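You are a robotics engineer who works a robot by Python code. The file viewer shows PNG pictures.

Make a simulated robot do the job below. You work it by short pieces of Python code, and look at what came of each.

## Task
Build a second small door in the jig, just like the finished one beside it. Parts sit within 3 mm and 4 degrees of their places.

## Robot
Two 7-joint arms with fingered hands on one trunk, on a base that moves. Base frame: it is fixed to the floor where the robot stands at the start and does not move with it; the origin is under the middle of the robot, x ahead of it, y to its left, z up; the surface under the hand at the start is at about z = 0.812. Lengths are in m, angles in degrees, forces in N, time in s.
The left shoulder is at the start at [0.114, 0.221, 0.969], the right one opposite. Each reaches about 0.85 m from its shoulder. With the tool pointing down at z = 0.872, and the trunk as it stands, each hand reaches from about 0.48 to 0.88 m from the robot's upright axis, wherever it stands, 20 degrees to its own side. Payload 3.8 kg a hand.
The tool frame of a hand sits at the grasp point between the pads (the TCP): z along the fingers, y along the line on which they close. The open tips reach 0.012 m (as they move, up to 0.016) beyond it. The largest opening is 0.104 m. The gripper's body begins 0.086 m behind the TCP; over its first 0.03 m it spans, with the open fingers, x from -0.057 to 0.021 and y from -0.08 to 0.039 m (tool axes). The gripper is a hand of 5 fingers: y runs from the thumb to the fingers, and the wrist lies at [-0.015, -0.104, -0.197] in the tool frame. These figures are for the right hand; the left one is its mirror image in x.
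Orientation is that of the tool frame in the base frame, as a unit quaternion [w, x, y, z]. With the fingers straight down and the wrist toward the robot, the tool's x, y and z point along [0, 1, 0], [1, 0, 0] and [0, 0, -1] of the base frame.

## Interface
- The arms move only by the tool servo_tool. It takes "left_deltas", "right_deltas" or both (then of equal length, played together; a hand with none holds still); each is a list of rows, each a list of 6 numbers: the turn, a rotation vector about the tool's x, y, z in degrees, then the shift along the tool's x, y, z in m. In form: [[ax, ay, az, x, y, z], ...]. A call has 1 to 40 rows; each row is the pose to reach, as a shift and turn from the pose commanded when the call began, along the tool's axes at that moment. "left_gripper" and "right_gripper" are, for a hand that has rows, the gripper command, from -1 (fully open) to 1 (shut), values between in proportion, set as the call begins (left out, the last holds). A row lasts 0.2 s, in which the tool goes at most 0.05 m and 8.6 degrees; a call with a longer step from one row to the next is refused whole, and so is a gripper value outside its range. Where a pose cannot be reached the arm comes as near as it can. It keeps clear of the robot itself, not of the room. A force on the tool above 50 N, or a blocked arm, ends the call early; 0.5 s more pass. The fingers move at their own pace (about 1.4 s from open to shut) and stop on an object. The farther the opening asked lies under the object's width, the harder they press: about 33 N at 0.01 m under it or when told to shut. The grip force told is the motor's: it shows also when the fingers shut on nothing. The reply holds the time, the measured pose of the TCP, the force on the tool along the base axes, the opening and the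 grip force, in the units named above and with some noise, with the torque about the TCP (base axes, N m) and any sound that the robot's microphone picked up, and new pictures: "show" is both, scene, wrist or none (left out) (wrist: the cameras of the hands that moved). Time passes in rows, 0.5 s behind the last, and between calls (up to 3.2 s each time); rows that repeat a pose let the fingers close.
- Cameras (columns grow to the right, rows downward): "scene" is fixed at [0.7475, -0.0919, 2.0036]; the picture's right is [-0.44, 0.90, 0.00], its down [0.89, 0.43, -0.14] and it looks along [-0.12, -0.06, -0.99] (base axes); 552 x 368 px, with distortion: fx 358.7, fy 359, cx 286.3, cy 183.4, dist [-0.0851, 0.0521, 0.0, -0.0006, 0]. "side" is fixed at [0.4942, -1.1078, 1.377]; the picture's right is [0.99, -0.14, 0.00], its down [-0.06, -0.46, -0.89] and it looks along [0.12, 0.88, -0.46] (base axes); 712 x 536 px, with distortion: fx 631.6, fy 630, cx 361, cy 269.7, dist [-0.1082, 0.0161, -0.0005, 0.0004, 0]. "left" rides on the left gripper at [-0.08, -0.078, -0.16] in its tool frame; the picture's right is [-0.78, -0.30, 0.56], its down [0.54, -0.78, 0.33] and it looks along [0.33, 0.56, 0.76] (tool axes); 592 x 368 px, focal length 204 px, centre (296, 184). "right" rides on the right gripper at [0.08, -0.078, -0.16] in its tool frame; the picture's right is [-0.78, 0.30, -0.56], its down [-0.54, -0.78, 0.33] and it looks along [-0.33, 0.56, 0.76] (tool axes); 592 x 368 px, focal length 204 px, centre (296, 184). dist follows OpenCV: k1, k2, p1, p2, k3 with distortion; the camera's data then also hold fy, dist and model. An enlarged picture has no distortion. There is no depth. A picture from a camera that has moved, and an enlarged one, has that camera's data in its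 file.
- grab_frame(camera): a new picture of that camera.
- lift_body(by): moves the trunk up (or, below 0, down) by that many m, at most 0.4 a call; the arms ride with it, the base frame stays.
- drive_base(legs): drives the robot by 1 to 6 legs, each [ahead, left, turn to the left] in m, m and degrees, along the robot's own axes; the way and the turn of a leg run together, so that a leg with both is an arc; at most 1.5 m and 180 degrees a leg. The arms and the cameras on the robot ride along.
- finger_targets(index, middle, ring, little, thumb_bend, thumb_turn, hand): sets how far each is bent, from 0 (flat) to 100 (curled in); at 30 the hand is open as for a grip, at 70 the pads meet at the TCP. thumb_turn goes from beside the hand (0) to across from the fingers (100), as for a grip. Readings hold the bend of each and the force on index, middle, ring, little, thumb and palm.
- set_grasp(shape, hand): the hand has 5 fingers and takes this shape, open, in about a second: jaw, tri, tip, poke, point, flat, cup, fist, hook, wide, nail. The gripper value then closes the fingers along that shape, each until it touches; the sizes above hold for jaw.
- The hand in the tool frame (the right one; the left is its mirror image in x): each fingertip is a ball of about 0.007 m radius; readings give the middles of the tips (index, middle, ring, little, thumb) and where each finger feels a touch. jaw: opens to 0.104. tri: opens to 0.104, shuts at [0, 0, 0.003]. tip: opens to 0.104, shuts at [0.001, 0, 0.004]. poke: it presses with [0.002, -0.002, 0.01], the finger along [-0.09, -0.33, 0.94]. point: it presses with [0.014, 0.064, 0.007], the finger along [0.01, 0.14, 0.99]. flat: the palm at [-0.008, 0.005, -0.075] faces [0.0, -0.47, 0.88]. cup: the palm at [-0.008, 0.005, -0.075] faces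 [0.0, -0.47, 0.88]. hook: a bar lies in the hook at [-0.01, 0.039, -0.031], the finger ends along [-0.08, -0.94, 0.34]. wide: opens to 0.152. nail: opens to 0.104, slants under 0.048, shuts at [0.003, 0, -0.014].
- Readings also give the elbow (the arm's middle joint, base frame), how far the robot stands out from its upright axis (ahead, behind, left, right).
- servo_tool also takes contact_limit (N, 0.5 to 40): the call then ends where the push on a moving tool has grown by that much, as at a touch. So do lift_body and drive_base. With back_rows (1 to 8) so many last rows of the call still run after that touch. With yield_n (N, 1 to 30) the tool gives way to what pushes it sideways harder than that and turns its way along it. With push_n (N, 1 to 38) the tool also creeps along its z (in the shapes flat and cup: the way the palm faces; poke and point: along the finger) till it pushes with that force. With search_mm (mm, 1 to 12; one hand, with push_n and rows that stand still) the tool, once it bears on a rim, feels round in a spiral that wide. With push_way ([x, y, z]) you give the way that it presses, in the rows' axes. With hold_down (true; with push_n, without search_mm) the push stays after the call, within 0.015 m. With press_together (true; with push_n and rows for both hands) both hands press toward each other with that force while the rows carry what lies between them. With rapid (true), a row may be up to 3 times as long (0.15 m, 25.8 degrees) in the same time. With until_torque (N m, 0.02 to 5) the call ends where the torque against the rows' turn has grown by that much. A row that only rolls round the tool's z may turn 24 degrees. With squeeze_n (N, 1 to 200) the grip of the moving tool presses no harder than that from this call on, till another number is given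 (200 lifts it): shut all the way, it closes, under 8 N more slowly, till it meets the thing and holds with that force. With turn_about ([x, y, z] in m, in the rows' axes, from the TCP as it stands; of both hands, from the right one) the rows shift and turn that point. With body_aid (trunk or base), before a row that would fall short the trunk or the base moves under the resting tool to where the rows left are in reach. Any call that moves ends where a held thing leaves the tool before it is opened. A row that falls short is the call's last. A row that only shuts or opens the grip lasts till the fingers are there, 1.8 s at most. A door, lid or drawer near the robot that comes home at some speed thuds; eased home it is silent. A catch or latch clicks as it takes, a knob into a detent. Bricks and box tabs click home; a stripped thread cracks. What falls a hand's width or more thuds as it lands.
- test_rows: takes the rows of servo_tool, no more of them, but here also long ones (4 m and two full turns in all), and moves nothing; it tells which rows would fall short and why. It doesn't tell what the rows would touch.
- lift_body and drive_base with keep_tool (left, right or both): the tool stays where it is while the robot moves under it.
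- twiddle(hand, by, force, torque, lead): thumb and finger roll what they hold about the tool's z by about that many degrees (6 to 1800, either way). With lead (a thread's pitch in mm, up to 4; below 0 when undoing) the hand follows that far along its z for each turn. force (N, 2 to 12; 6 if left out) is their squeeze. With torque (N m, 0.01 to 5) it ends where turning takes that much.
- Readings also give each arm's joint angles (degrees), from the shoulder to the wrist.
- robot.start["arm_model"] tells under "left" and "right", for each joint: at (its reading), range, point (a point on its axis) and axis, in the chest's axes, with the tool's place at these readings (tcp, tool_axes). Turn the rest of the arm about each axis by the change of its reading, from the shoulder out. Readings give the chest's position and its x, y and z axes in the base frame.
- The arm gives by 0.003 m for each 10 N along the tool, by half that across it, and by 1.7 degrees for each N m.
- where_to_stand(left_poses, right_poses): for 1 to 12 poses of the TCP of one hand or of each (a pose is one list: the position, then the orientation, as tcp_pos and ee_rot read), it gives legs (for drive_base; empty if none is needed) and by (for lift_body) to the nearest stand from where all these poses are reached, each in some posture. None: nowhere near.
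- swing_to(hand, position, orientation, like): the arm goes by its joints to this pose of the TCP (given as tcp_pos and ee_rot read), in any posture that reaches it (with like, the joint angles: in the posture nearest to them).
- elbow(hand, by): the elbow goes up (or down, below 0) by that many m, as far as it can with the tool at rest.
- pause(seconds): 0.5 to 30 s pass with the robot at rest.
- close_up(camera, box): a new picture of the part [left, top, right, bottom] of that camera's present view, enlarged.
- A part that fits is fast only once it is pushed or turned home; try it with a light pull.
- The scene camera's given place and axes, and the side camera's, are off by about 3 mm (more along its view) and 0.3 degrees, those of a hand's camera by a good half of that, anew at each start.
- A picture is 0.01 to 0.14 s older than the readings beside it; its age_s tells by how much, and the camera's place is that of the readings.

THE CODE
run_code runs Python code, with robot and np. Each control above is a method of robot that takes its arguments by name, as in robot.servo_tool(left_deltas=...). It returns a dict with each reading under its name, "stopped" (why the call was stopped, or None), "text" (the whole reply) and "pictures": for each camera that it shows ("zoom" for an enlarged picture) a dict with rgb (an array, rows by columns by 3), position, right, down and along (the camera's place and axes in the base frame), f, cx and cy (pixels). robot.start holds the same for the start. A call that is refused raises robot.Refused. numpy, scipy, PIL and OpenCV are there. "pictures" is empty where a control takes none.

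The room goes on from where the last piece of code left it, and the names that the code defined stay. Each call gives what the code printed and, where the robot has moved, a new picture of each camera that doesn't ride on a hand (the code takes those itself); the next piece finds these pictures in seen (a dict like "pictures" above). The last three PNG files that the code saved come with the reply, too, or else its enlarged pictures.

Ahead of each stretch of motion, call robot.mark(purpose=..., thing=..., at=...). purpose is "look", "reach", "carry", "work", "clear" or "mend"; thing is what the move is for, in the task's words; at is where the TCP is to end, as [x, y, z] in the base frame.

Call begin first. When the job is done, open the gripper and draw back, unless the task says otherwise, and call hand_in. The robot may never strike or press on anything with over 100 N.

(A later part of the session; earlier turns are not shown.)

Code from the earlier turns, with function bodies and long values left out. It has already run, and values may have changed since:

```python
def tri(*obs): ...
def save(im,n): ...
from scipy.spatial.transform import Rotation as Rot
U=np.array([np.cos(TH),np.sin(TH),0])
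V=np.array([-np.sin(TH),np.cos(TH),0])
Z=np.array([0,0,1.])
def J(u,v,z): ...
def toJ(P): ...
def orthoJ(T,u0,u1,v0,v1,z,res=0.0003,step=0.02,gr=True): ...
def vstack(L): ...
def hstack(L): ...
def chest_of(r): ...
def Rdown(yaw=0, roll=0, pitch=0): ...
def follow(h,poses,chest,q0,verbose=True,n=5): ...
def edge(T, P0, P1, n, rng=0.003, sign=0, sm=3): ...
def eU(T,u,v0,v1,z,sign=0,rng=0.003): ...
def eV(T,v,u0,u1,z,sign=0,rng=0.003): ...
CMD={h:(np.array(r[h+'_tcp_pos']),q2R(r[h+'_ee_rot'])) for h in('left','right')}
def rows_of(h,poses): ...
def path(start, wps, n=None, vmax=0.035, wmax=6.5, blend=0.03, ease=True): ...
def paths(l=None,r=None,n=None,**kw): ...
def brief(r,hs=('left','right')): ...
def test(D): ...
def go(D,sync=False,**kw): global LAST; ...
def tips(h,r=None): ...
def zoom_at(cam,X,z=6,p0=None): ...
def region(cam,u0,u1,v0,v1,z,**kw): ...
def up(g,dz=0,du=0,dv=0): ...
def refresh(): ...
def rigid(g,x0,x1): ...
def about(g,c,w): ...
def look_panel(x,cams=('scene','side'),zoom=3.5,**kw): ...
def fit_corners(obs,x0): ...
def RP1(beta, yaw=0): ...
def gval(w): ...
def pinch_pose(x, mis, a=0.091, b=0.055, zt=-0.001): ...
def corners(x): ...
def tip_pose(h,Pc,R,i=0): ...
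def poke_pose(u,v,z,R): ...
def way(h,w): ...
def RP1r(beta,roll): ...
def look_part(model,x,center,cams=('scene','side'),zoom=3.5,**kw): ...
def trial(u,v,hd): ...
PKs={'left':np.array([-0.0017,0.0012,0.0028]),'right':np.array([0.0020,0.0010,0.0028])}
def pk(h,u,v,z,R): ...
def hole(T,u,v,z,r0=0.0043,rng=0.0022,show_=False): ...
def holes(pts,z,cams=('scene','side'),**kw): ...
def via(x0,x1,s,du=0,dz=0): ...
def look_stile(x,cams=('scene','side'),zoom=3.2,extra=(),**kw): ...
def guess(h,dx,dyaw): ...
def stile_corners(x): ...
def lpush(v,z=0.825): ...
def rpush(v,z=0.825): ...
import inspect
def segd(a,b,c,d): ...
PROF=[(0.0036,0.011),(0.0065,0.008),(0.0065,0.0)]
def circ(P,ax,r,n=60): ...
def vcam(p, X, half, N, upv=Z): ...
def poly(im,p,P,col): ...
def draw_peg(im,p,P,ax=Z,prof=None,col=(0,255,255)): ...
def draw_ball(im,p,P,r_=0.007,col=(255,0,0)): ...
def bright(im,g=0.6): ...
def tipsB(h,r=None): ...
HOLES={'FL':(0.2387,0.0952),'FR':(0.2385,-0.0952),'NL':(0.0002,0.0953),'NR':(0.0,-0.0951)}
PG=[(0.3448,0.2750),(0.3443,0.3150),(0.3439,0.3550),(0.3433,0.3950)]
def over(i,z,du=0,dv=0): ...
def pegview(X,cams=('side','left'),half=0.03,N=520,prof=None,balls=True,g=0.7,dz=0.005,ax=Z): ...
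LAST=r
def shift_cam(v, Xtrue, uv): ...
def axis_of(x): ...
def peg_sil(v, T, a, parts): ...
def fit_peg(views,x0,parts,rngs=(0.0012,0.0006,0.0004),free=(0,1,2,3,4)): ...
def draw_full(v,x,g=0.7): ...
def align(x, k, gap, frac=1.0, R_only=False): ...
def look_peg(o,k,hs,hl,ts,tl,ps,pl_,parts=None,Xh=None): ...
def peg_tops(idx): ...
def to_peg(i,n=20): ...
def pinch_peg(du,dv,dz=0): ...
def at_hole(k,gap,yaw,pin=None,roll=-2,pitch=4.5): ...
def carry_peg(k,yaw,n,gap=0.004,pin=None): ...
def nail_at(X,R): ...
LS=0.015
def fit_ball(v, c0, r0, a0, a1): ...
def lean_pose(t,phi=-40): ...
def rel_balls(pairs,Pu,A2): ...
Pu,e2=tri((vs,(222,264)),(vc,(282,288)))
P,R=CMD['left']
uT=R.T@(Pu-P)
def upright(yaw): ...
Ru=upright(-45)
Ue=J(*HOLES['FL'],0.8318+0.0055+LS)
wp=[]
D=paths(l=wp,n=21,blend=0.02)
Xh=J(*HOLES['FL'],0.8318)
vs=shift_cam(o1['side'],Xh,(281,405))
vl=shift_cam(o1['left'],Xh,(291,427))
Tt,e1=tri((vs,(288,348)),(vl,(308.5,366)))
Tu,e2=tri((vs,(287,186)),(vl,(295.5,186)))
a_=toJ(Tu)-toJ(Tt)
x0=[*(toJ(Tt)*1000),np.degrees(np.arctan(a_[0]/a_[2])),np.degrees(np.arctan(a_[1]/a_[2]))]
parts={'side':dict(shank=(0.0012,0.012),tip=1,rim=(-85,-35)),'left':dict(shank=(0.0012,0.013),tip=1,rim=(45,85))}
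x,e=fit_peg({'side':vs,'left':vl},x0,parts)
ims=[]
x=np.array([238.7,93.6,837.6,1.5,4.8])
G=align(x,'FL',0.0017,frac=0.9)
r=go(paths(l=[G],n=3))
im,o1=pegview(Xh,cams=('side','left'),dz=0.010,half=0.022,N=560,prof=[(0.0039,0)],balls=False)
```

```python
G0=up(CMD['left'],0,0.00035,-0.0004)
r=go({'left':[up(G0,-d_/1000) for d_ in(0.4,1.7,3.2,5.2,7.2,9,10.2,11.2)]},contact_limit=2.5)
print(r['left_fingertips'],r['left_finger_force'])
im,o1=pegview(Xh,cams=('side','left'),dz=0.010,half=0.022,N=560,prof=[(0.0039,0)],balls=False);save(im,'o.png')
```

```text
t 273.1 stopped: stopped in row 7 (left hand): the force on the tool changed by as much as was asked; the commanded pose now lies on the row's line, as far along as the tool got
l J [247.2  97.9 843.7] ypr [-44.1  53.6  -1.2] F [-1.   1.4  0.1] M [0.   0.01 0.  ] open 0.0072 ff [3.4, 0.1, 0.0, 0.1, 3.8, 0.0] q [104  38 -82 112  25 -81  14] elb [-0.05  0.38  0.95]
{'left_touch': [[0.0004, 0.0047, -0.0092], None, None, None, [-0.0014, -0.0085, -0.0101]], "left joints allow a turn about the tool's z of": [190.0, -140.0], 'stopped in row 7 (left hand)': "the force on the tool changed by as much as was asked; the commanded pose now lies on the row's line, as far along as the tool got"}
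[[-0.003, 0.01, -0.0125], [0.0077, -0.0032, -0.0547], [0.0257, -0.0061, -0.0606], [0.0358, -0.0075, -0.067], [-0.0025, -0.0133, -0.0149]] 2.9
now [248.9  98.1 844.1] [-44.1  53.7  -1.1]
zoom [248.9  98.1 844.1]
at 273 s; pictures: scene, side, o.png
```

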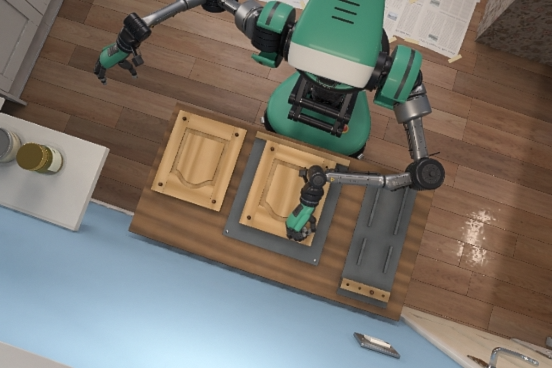

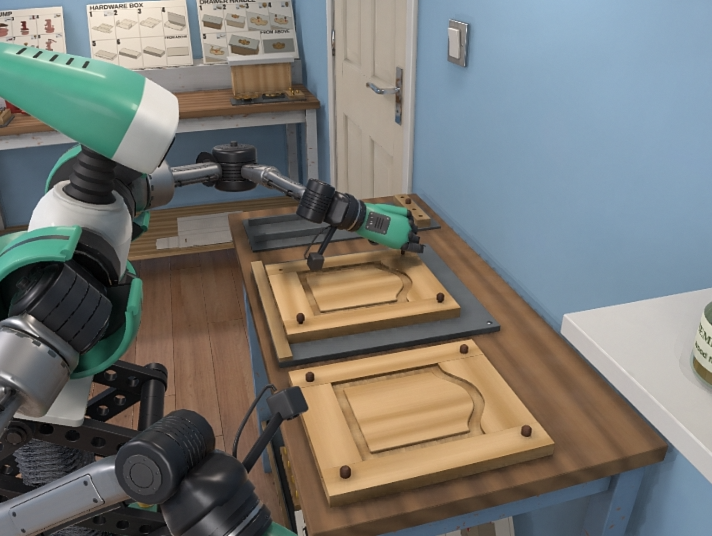

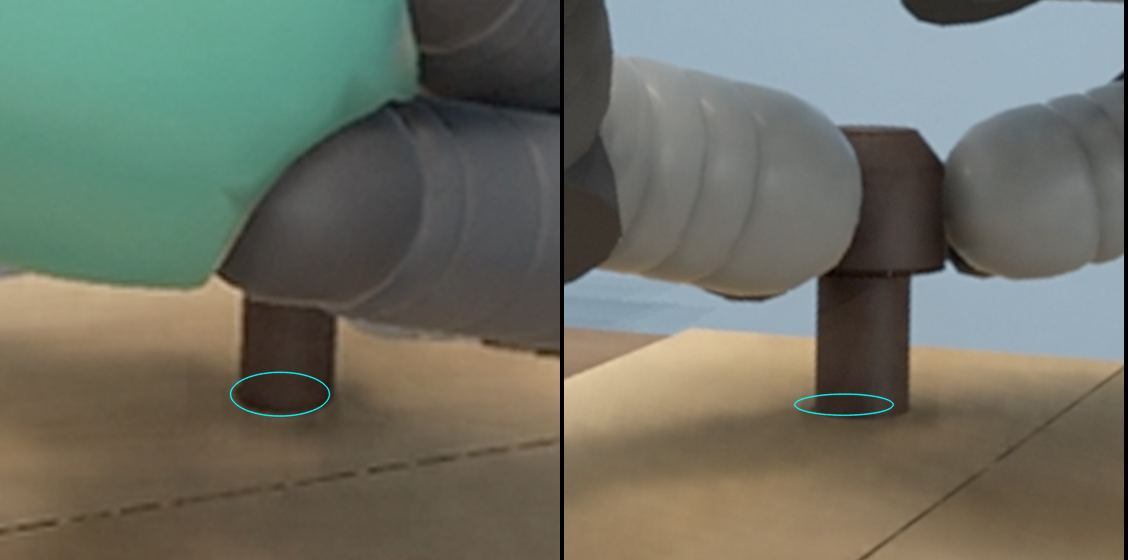

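```python
G0=up(CMD['left'],0,-0.0004,0.0006)
r=go({'left':[up(G0,-d_/1000) for d_ in(0.8,2,3.2,4.3,5.2,6.0)]},contact_limit=3.5)
print(r['left_fingertips'],r['left_finger_force'])
im,o1=pegview(Xh,cams=('side','left'),dz=0.010,half=0.022,N=560,prof=[(0.0039,0)],balls=False);save(im,'o.png')
```

```text
t 275.0 stopped: stopped in row 6 (left hand): the force on the tool changed by as much as was asked; the commanded pose now lies on the row's line, as far along as the tool got
l J [247.1 100.4 838.5] ypr [-44.   53.7  -1.3] F [-0.2 -0.2  0.2] M [0.03 0.04 0.  ] open 0.0063 ff [4.8, 0.0, 0.0, 0.0, 4.9, 0.0] q [103  38 -82 112  24 -81  14] elb [-0.04  0.38  0.94]
{'left_touch': [[-0.0013, 0.0038, -0.0088], None, None, None, [-0.0001, -0.0082, -0.0089]], "left joints allow a turn about the tool's z of": [190.0, -140.0], 'stopped in row 6 (left hand)': "the force on the tool changed by as much as was asked; the commanded pose now lies on the row's line, as far along as the tool got"}
[[-0.0037, 0.0094, -0.0133], [0.008, -0.002, -0.0559], [0.0246, -0.0048, -0.0629], [0.0366, -0.0061, -0.0695], [-0.0025, -0.0133, -0.0149]] 5.0
now [248.6  98.4 839.7] [-44.1  53.7  -1.1]
zoom [248.6  98.4 839.7]
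at 275 s; pictures: scene, side, o.png
```

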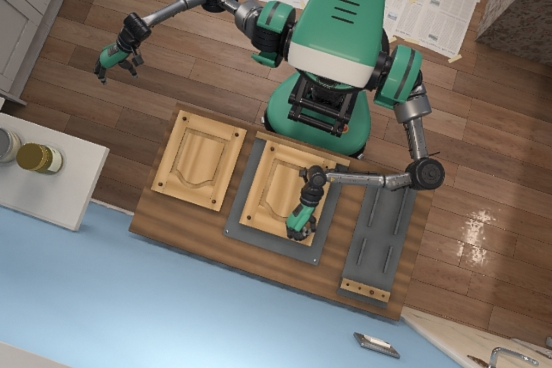

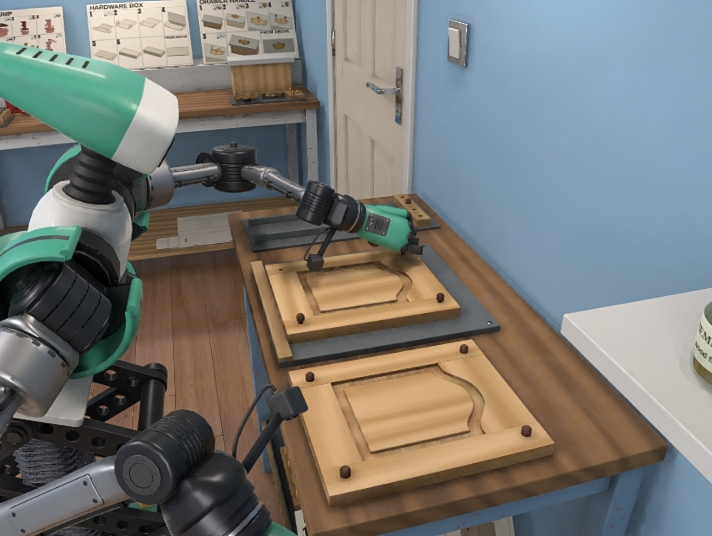

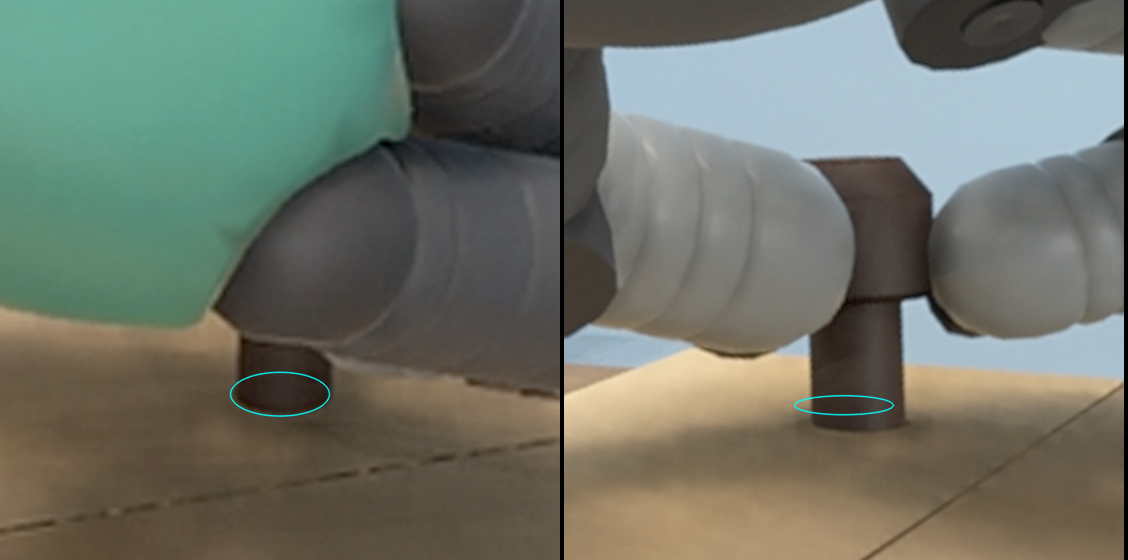

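```python
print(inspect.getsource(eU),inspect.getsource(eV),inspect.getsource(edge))
T=region('scene',-0.04,0.28,-0.16,0.16,0.8318)
save(orthoJ(T,-0.04,0.29,-0.165,0.165,0.8318,res=0.00035,gr=False),'o.png')
p=zoom_at('side',J(0.245,0.08,0.8318));pl_=zoom_at('left',J(0.26,0.08,0.8318),5)
save(vstack([bright(p['rgb'],0.7),bright(pl_['rgb'],0.7)]),'o2.png')
_=holes([HOLES['NL']],0.8318,r0=0.004)
```

```text
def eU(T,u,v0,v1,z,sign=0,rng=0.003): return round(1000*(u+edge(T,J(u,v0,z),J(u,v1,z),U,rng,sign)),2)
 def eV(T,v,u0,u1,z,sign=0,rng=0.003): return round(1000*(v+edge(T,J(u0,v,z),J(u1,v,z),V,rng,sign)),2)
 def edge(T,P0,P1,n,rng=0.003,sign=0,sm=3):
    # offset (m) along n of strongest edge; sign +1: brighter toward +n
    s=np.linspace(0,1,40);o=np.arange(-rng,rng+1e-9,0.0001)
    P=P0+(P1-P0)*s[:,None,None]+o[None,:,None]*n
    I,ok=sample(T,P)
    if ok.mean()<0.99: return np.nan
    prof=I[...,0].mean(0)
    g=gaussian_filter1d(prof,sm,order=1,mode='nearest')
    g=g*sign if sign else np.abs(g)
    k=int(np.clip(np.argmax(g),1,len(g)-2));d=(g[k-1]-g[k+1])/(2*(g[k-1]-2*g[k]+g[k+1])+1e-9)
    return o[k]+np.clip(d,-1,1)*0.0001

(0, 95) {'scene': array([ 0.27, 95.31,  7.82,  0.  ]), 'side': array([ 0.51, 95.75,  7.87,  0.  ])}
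at 275 s; pictures: o.png, o2.png
```

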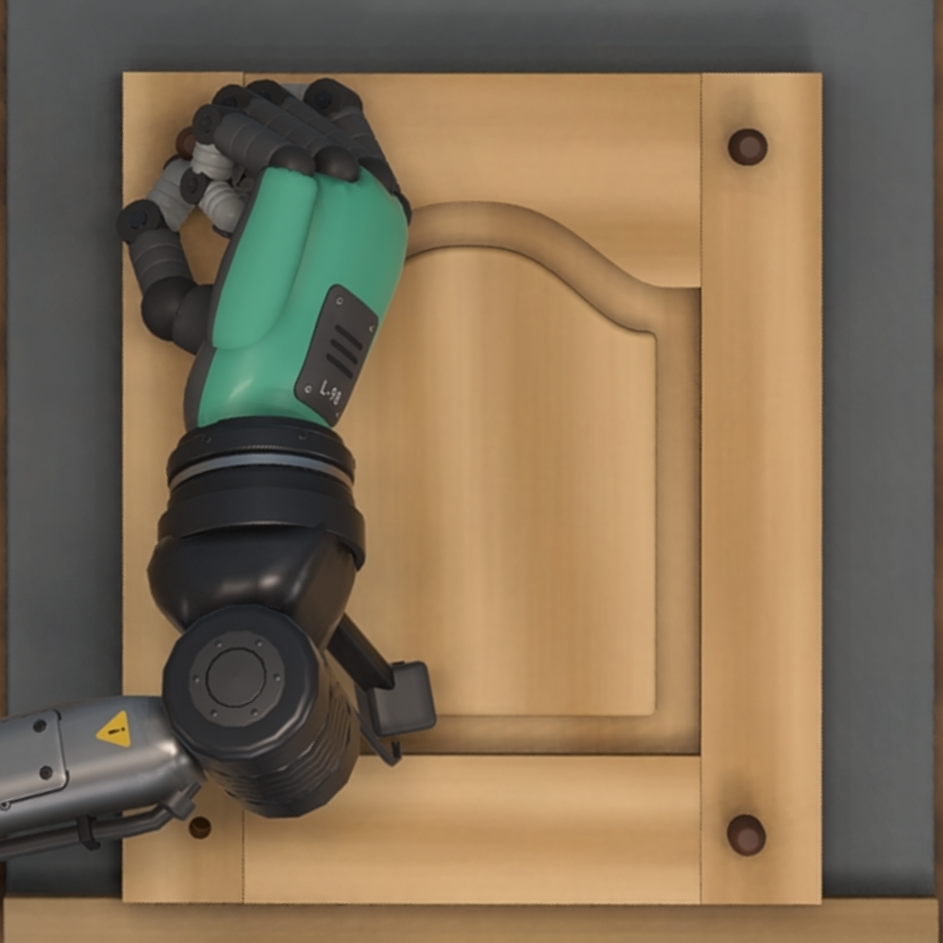

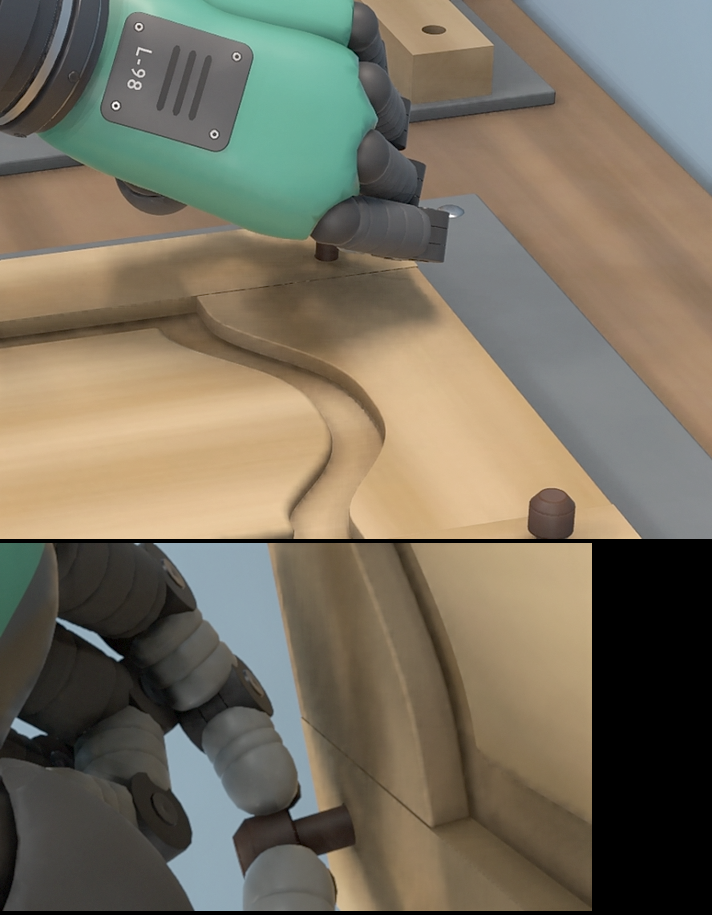

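```python
o,p=peg_tops([2]);print(hole([p],PG[1][0],PG[1][1],0.8266,r0=0.0045,rng=0.003),hole([p],PG[3][0],PG[3][1],0.8266,r0=0.0045,rng=0.003))
PG[2]=(o[2][0]/1000,o[2][1]/1000-0.0001)
G0=CMD['left'];G=(J(PG[2][0]+0.0024,PG[2][1]+0.0012,0.8295),Rdown(0))
D1=[G0,up(G0,0.002),up(G0,0.009),up(G0,0.02)]
Rm=G0[1]@Rot.from_rotvec(0.93*Rot.from_matrix(G0[1].T@G[1]).as_rotvec()).as_matrix()
D2=path(D1[-1],[up(G0,0.040),(G[0]+0.04*Z-0.006*U-0.016*V,Rm),up(G,0.02),G],n=17,blend=0.015)
D={'left':D1+D2};test(D)
robot.mark(purpose='reach',thing='last peg',at=[float(x) for x in up(G,-0.008)[0]])
r=go(D,left_gripper=gval(0.018))
X=J(*PG[2],0.8266)
im,o1=pegview(X,dz=0.008,half=0.028,N=560)
p=zoom_at('side',Xh);v=vcam(p,Xh+0.008*Z,0.022,400);a=bright(v['rgb'],0.7);draw_peg(a,v,Xh)
p=zoom_at('scene',Xh);b=orthoJ([p],0.2085,0.2685,0.0652,0.1252,0.8318,res=0.00015,gr=False)
save(vstack([im,hstack([a,b])]),'o.png')
```

```text
2 [343.69 354.26  14.5    0.31]
[344.01 314.06   9.08   0.  ] [343.5  394.18   9.07   0.02]
every row is in reach
left fingertips at the last pose, as now bent (base frame): [[0.807, 0.237, 0.843], [0.795, 0.247, 0.886], [0.789, 0.264, 0.893], [0.787, 0.276, 0.899], [0.785, 0.236, 0.845]]
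t 280.3 stopped: None
l J [346.3 354.7 830.5] ypr [-0.2 -0.  -0.2] F [-0.3  0.1 -0.7] M [-0.   -0.01 -0.01] open 0.0183 ff [0.0, 0.1, 0.0, 0.0, 0.0, 0.0] q [ 99  48 -58  64  63 -70  14] elb [-0.07  0.42  0.94]
{"left joints allow a turn about the tool's z of": [40.0, -80.0]}
now [347.  355.5 830.3] [-0.3 -0.1 -0.1]
zoom [347.  355.5 830.3]
at 280 s; pictures: scene, side, o.png
```

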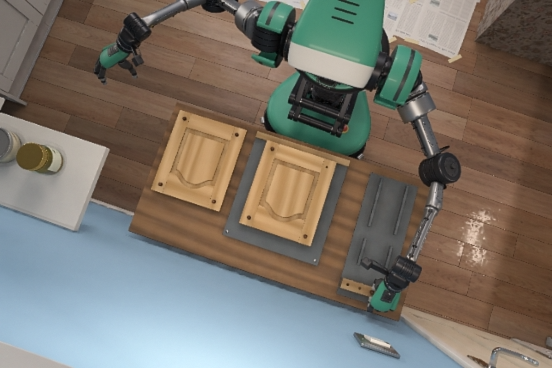

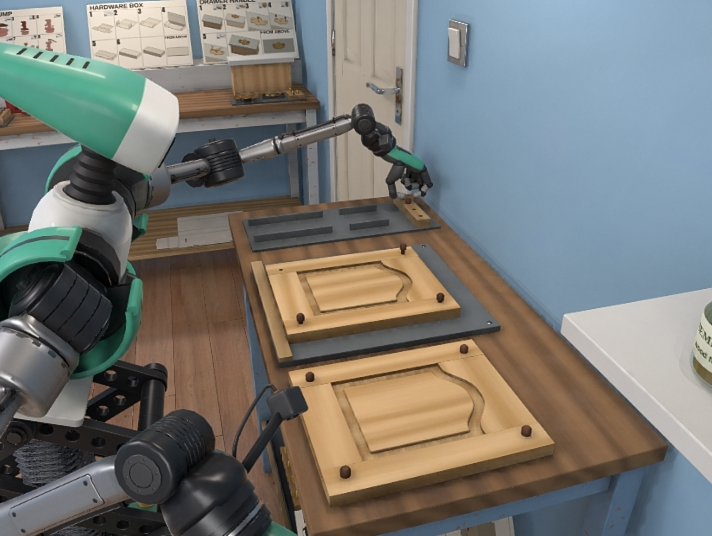

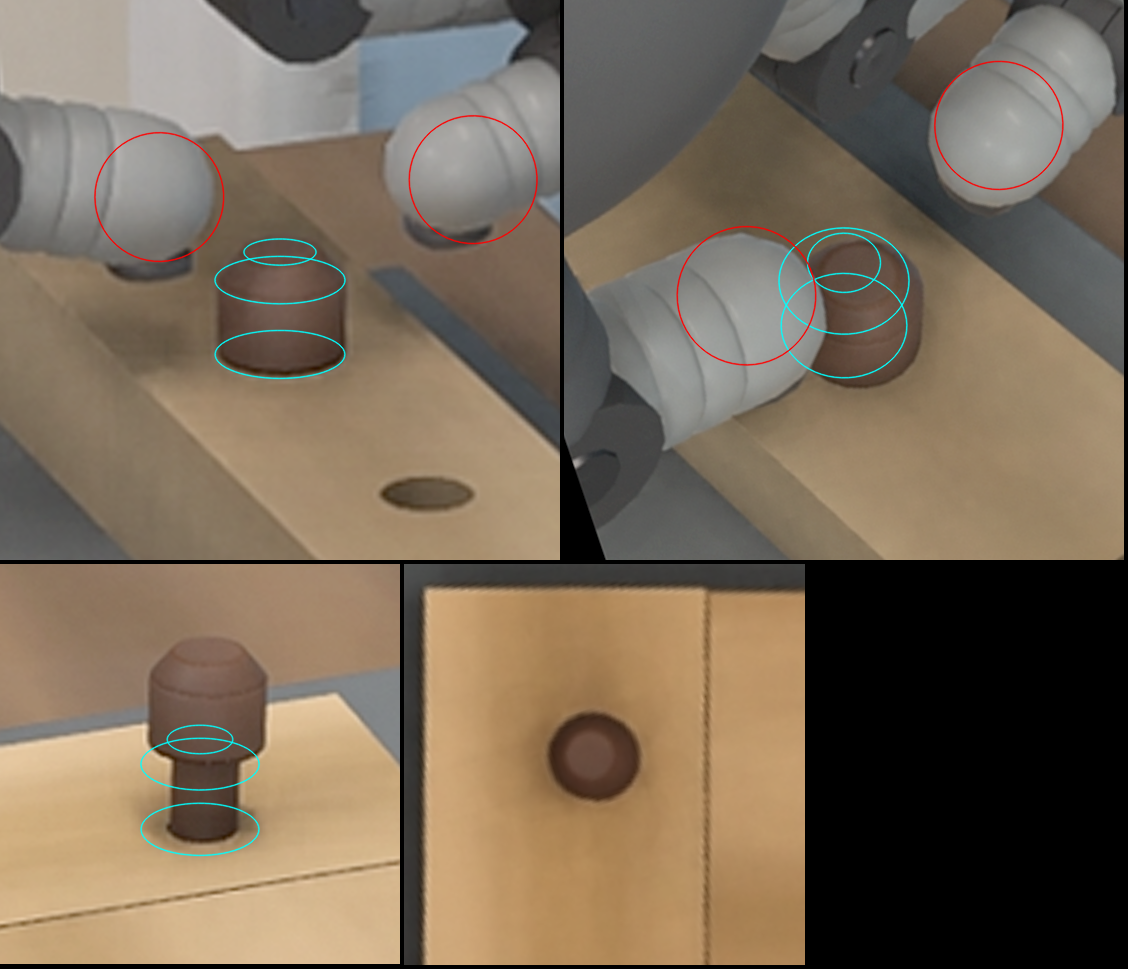

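```python
G=up(CMD['left'],-0.0045,-0.0003,0.001)
r=go({'left':[up(G,0.002)]+[G]*3},push_n=3,sync=True)
r=go({'left':[CMD['left']]*3},push_n=3,left_gripper=1.0,squeeze_n=5,sync=True)
print(r['left_fingertips'],r['left_finger_force'])
im1,o1=pegview(X,dz=0.006,half=0.022,N=500,balls=False)
t=r.get('left_touch')
if t and t[0] is not None and t[4] is not None and 0.011<t[0][1]-t[4][1]<0.0155 and abs(t[0][0]+t[4][0]+0.006)<0.006:
    robot.mark(purpose='carry',thing='last peg to the near-left hole',at=[float(x) for x in at_hole('NL',-0.010,-70)[0]])
    r=go(paths(l=[up(CMD['left'],0.012)],n=3))
    print(r['left_fingertips'],r['left_finger_force'])
    im2,o2=pegview(X+0.01*Z,dz=0.002,half=0.022,N=500,balls=False);save(vstack([im1,im2]),'o.png')
else:save(im1,'o.png')
```

```text
t 281.5 stopped: None
l J [346.4 357.7 819.8] ypr [-0.2  0.1 -0.2] F [-0.6  0.7 -0.3] M [ 0.04 -0.03  0.03] open 0.0183 ff [0.0, 0.1, 0.0, 0.0, 0.0, 0.0] q [ 98  48 -58  64  63 -69  14] elb [-0.08  0.42  0.94]
{'left_mean force': [-0.08, -0.06, -0.04], 'right_mean force': [-0.03, -0.2, 0.16], "left joints allow a turn about the tool's z of": [40.0, -80.0]}
t 283.4 stopped: None
l J [346.8 356.7 819.3] ypr [-0.4 -0.1 -0.4] F [-0.3  0.6  3.6] M [-0.02  0.01 -0.03] open 0.0081 ff [5.5, 0.0, 0.0, 0.0, 6.3, 0.0] q [ 98  48 -58  64  63 -69  14] elb [-0.08  0.42  0.94]
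{'left_mean force': [-0.46, 0.17, 3.47], 'left_touch': [[-0.0037, 0.0048, -0.0122], None, None, None, [-0.0044, -0.0081, -0.0145]], 'right_mean force': [0.17, 0.09, 0.23], "left joints allow a turn about the tool's z of": [40.0, -80.0]}
[[-0.0031, 0.0106, -0.0138], [0.0082, -0.0033, -0.057], [0.0251, -0.006, -0.0635], [0.037, -0.0061, -0.0685], [-0.0025, -0.0129, -0.0156]] 5.3
now [345.  357.6 819. ] [-0.3 -0.  -0.2]
zoom [345.  357.6 819. ]
t 284.3 stopped: None
l J [345.  354.7 830.1] ypr [-0.4 -0.  -0.2] F [ 0.1  1.2 -0.1] M [ 0.01 -0.01  0.01] open 0.0077 ff [4.6, 0.0, 0.1, 0.0, 4.4, 0.1] q [ 99  48 -58  64  63 -70  14] elb [-0.07  0.42  0.94]
{'left_touch': [[-0.0039, 0.0052, -0.0126], None, None, None, [-0.0034, -0.0079, -0.0135]], "left joints allow a turn about the tool's z of": [40.0, -80.0]}
[[-0.0026, 0.0098, -0.0134], [0.0076, -0.0024, -0.0567], [0.025, -0.0043, -0.0639], [0.037, -0.0061, -0.0685], [-0.0038, -0.013, -0.0154]] 4.7
now [345.9 357.5 829.1] [-0.3  0.1 -0.2]
zoom [345.9 357.5 829.1]
at 284 s; pictures: scene, side, o.png
```

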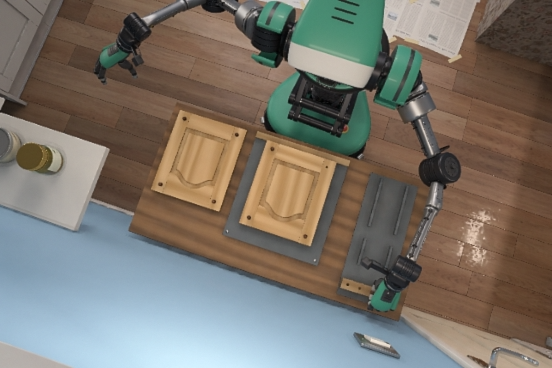

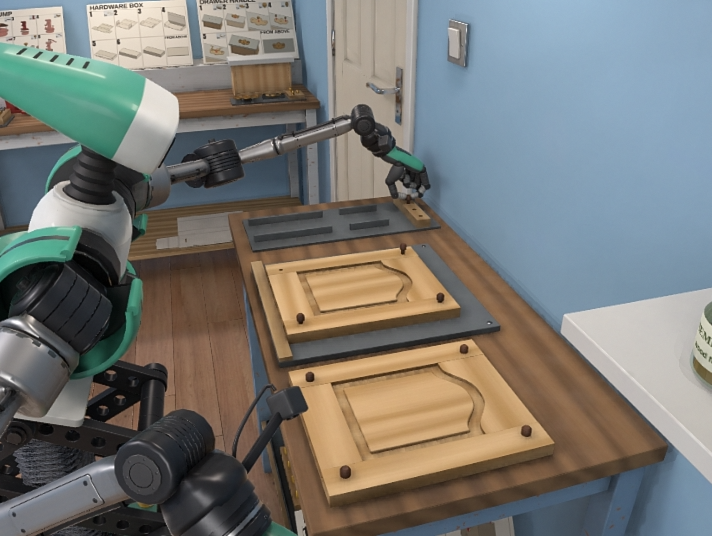

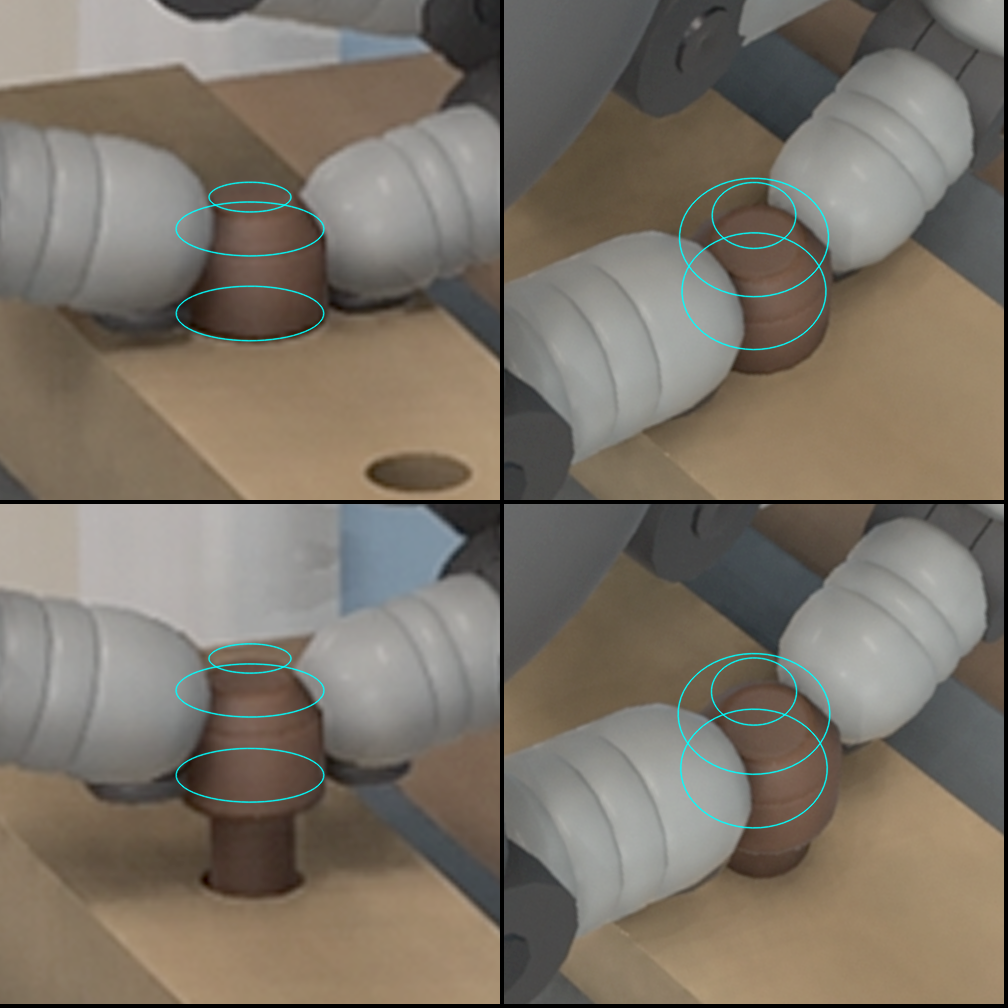

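```python
PIN=np.array([-0.0035,-0.001,0.011])
def carry_peg(k,yaw,n,gap=0.004,pin=None,**kw):
    G0=CMD['left'];A=at_hole(k,gap,yaw,pin,**kw)
    D1=[up(G0,0.007),up(G0,0.015)]
    d=G0[0]-A[0];d[2]=0;d/=np.linalg.norm(d)
    D2=path(D1[-1],[up(G0,0.040),(A[0]+0.024*Z+0.02*d,A[1]),up(A,0.008),A],n=n,blend=0.015)
    return {'left':D1+D2}
best=None
for yaw in(-60,-70,-80):
    D=carry_peg('NL',yaw,22,gap=0.005,roll=0,pitch=2)
    tx=robot.test_rows(left_deltas=rows_of('left',D['left']+[up(D['left'][-1],-0.018)]))['text'].split('\n')[0];print(yaw,tx)
    follow('left',[('NL',*D['left'][-1])],chest_of(LAST),LAST['left_joint angles'],n=14)
```

```text
-60 every row is in reach
l NL err 0.0/0.0 [ 91  65 -52 138  90 -75  14] elbow [-0.14  0.48  0.94] sw 0.279
-70 every row is in reach
l NL err 0.0/0.0 [ 90  64 -52 135  95 -75   2] elbow [-0.14  0.48  0.93] sw 0.294
-80 every row is in reach
l NL err 0.0/0.0 [ 89  62 -51 132 101 -76 -10] elbow [-0.13  0.47  0.93] sw 0.310
at 284 s; pictures: scene, side
```

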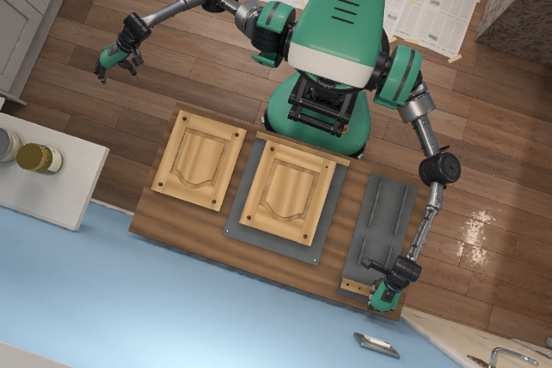

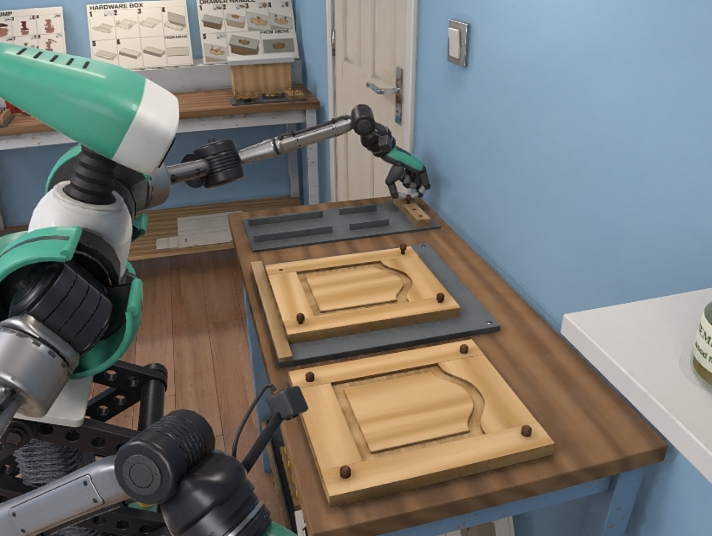

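```python
D=carry_peg('NL',-61,22,gap=0.005,roll=0,pitch=2)
r=go(D)
print(r['left_fingertips'],r['left_finger_force'])
Xh=J(*HOLES['NL'],0.8318)
im,o1=pegview(Xh,dz=0.010,half=0.022,N=560,prof=[(0.0039,0)],balls=False);save(im,'o.png')
```

```text
t 289.5 stopped: None
l J [  4.7  93.9 845.9] ypr [-60.8  -0.1   2. ] F [-0.5 -0.  -0.4] M [ 0.01 -0.    0.  ] open 0.0077 ff [4.2, 0.0, 0.0, 0.1, 4.0, 0.0] q [ 91  64 -52 138  90 -75  14] elb [-0.14  0.48  0.93]
{'left_touch': [[-0.0043, 0.0052, -0.0122], None, None, None, [-0.0034, -0.0075, -0.0128]], "left joints allow a turn about the tool's z of": [190.0, -20.0]}
[[-0.0026, 0.0098, -0.0134], [0.0076, -0.0024, -0.0567], [0.025, -0.0043, -0.0639], [0.037, -0.0061, -0.0685], [-0.0038, -0.013, -0.0154]] 4.4
now [  4.8  92.5 845.8] [-60.6  -0.1   2.1]
zoom [  4.8  92.5 845.8]
at 290 s; pictures: scene, side, o.png
```

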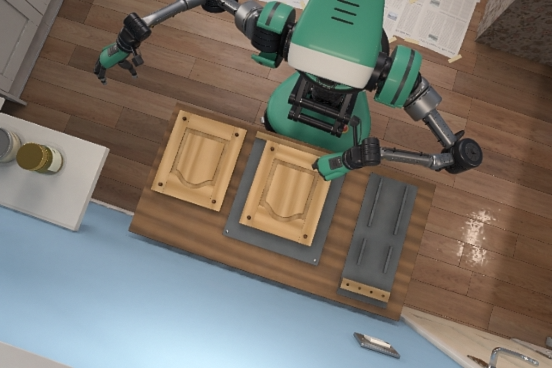

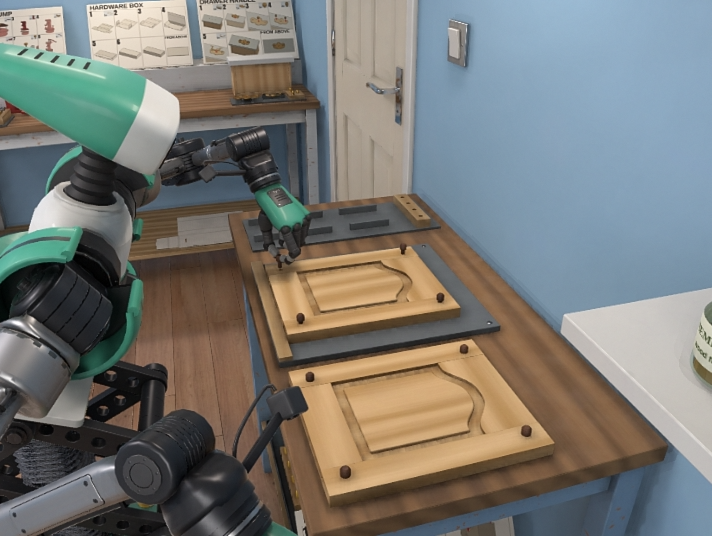

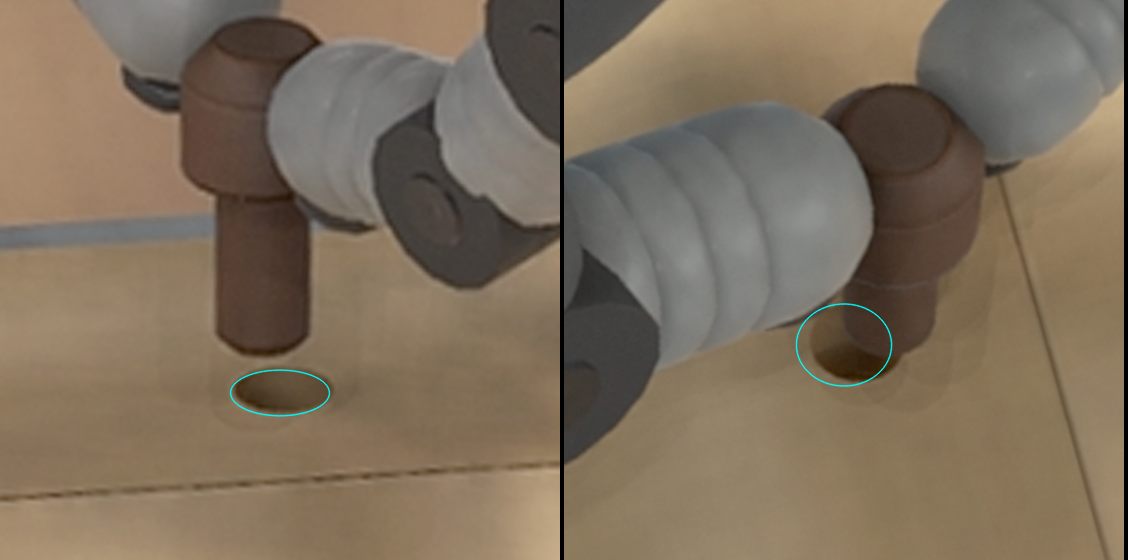

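```python
x=look_peg(o1,'NL',(282,393),(293,339),(262,338),(325,320),(265,40),(334,130),parts={'side':dict(shank=(0.0012,0.011),tip=1,top=1),'left':dict(shank=(0.001,0.003),tip=1,top=1)})
```

```text
hand-picked [ -1.8  93.2 837.8   0.3  -0.5] [ 0.19  0.32 26.08]
fit [ -1.77  93.09 837.52   1.27   0.46] 0.062 hole [  0.2  95.3 831.8]
at 290 s; pictures: o.png
```

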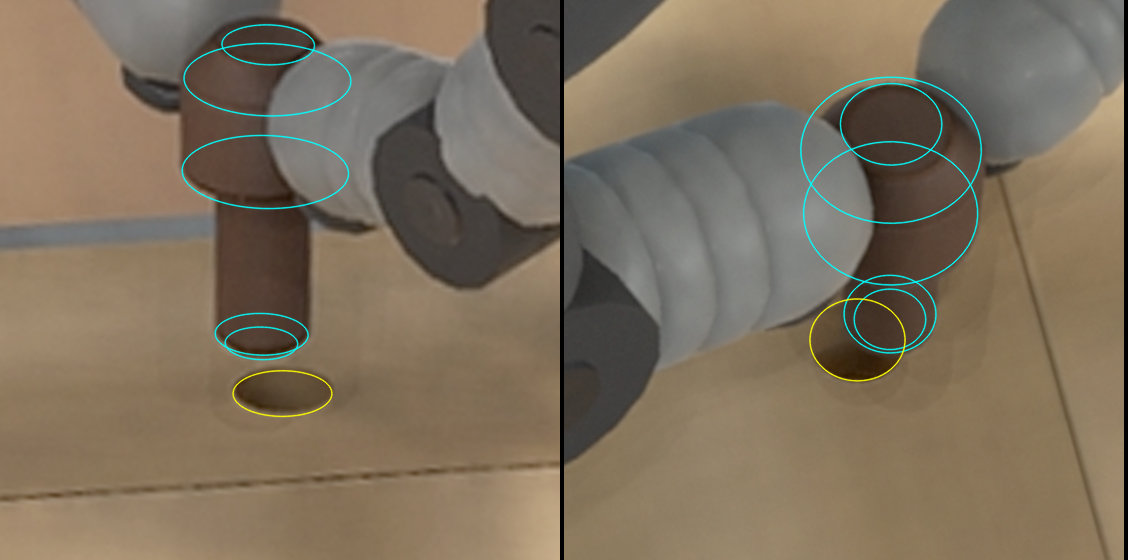

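```python
G=up(CMD['left'],-0.0042,0.0020,0.0021)
r=go(paths(l=[G],n=2))
im,o1=pegview(Xh,dz=0.010,half=0.022,N=560,prof=[(0.0039,0)],balls=False);save(im,'o.png')
```

```text
t 290.2 stopped: None
l J [  6.3  94.6 842.9] ypr [-60.7  -0.2   2. ] F [ 0.3 -0.   0.3] M [ 0.01 -0.    0.01] open 0.0077 ff [4.1, 0.0, 0.0, 0.0, 3.9, 0.0] q [ 90  65 -52 138  90 -75  13] elb [-0.14  0.48  0.93]
{'left_touch': [[-0.0037, 0.0051, -0.0119], None, None, None, [-0.0041, -0.0082, -0.0133]], "left joints allow a turn about the tool's z of": [190.0, -20.0]}
now [  7.5  96.4 841.4] [-60.7  -0.2   2.1]
zoom [  7.5  96.4 841.4]
at 290 s; pictures: scene, side, o.png
```

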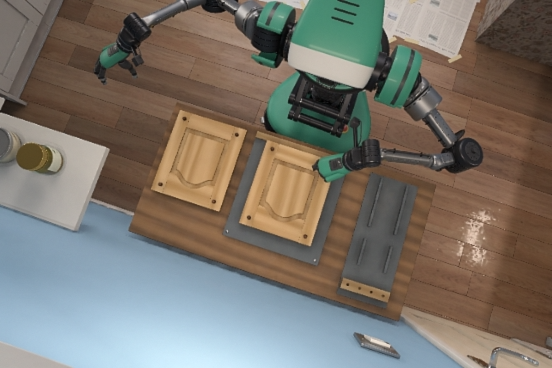

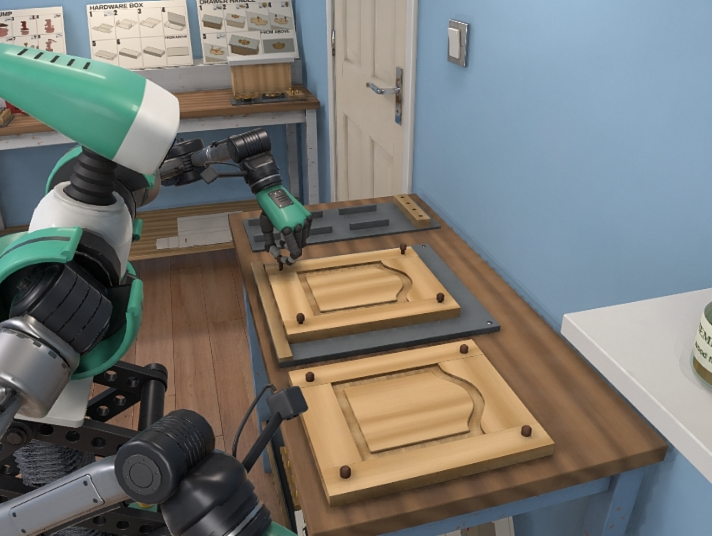

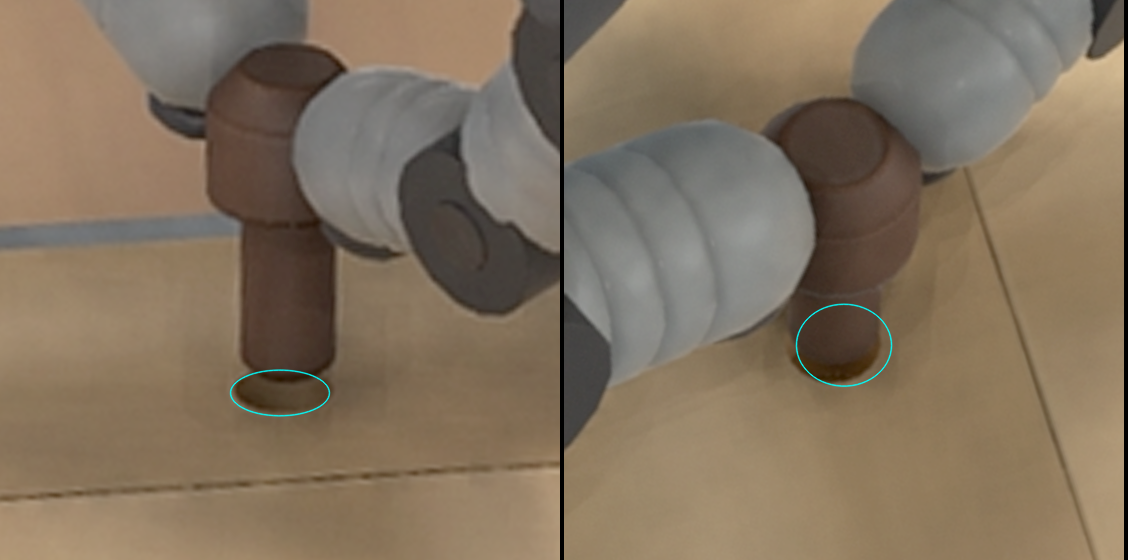

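```python
G0=up(CMD['left'],0,-0.00045,0.0001)
robot.mark(purpose='work',thing='last peg into the near-left hole',at=[float(x) for x in up(G0,-0.014)[0]])
r=go({'left':[up(G0,-d_/1000) for d_ in(1.0,2.6,4.5,7,9.5,12,14,15.5,17,18)]},contact_limit=5.5)
print(r['left_fingertips'],r['left_finger_force'])
im,o1=pegview(Xh,dz=0.010,half=0.022,N=560,prof=PROF,balls=False);save(im,'o.png')
print(PKs)
for nm,yaw in(('NL',-61),('FL',-25),('FR',-15),('NR',-35)):
    pass
```

```text
t 292.6 stopped: stopped in row 9 (left hand): the force on the tool changed by as much as was asked; the commanded pose now lies on the row's line, as far along as the tool got
l J [  5.5  96.4 830.9] ypr [-60.8  -0.1   2. ] F [0.1 0.3 1.9] M [-0.01  0.03 -0.02] open 0.0076 ff [5.2, 0.1, 0.0, 0.1, 5.8, 0.0] q [ 88  65 -53 138  88 -73  13] elb [-0.14  0.48  0.93]
{'left_touch': [[-0.0038, 0.0051, -0.0105], None, None, None, [-0.0033, -0.0083, -0.0146]], "left joints allow a turn about the tool's z of": [190.0, -20.0], 'stopped in row 9 (left hand)': "the force on the tool changed by as much as was asked; the commanded pose now lies on the row's line, as far along as the tool got"}
[[-0.0042, 0.0104, -0.0128], [0.0076, -0.0024, -0.0567], [0.025, -0.0043, -0.0639], [0.037, -0.0061, -0.0685], [-0.0038, -0.013, -0.0154]] 5.0
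now [  6.9  94.7 830.6] [-60.7  -0.1   2.1]
zoom [  6.9  94.7 830.6]
{'left': array([-0.0017,  0.0012,  0.0028]), 'right': array([0.002 , 0.001 , 0.0028])}
at 293 s; pictures: scene, side, o.png
```

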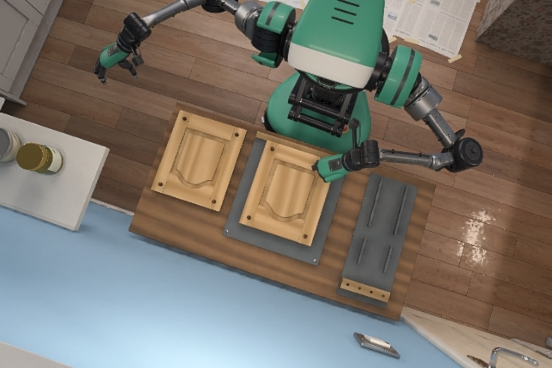

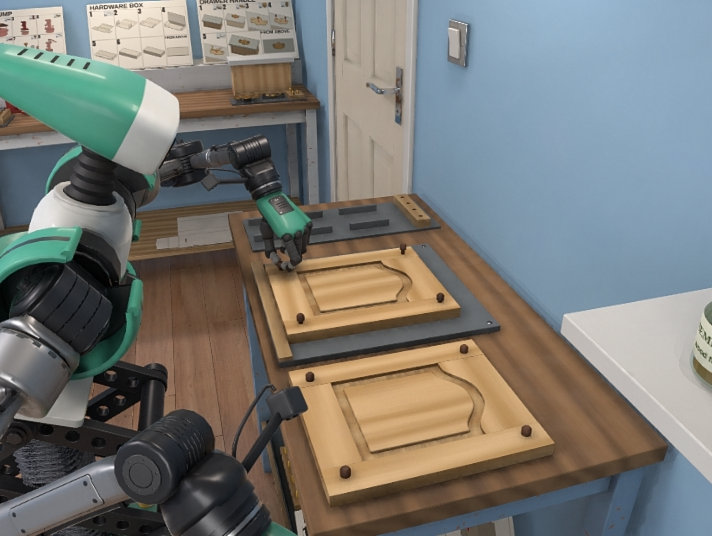

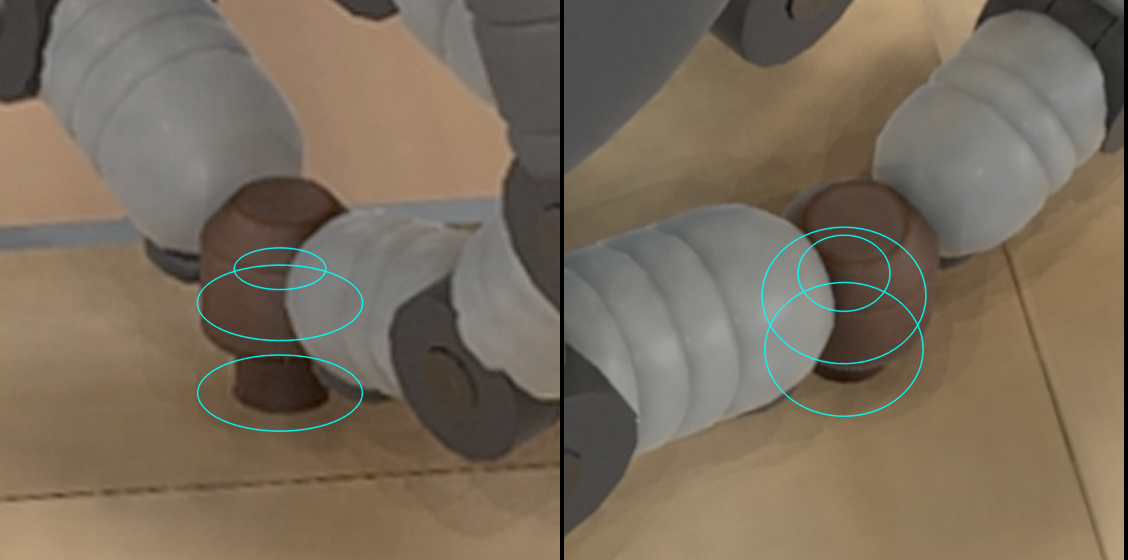

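```python
RP={'NL':Rdown(-72,0,-14),'NR':Rdown(-48,0,-14),'FR':Rdown(-28,0,-14),'FL':Rdown(-28,0,-14)}
def pp(k,z): return pk('left',*HOLES[k],z,RP[k])
G0=CMD['left'];H=pp('NL',0.882)
D1=[up(G0,0.001),up(G0,0.005),up(G0,0.015)];D2=path(D1[-1],[up(G0,0.03),H],n=5,blend=0.015)
rest=[pp('NL',0.845),pp('NL',0.875),pp('NR',0.875),pp('NR',0.845),pp('NR',0.875),pp('FR',0.875),pp('FR',0.845),pp('FR',0.88),pp('FL',0.88),pp('FL',0.845)]
tx=robot.test_rows(left_deltas=rows_of('left',D1+D2+rest))['text'].split('\n')[0];print(tx)
if tx.startswith('every'):
    robot.mark(purpose='reach',thing='near-left peg, to press it home',at=[float(x) for x in pp('NL',0.856)[0]])
    r=go({'left':D1+D2},left_gripper=gval(0.02))
    r=robot.set_grasp(shape='poke',hand='left');LAST=r;brief(r,('left',));print(r['left_fingertips']);print(tips('left'))
    im,o1=pegview(Xh+0.006*Z,dz=0.028,half=0.04,N=560,prof=PROF);save(im,'o.png')
```

```text
every row is in reach
t 294.6 stopped: None
l J [  1.4  96.9 884.8] ypr [-72.  -0. -14.] F [-0.1 -1.   0.4] M [ 0.01 -0.    0.03] open 0.0202 ff [0.0, 0.0, 0.0, 0.1, 0.0, 0.0] q [ 81  77 -41 138 109 -57 -11] elb [-0.2   0.51  0.95]
{"left joints allow a turn about the tool's z of": [180.0, -10.0]}
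t 296.2 stopped: None
l J [  1.5  97.1 884.7] ypr [-72.1  -0.2 -13.7] F [0.9 0.4 0.5] M [ 0.04 -0.02 -0.03] open 0.0 ff [0.0, 0.1, 0.0, 0.1, 0.0, 0.1] q [ 81  77 -41 138 109 -57 -10] elb [-0.2   0.51  0.95]
[[-0.0021, 0.0015, 0.0033], [0.0089, -0.003, -0.0449], [0.0251, -0.0075, -0.0496], [0.0381, -0.0082, -0.0581], [-0.0102, -0.0005, -0.038]]
[[  0.138   94.3341 881.8581]
 [  5.8954 112.8173 927.5715]
 [ 19.6347 123.0242 931.011 ]
 [ 31.2023 129.5982 939.0554]
 [-11.049  103.0673 921.5302]]
now [  3.   97.4 882. ] [-72.   -0.1 -13.7]
zoom [  3.   97.4 882. ]
at 296 s; pictures: scene, side, o.png
```

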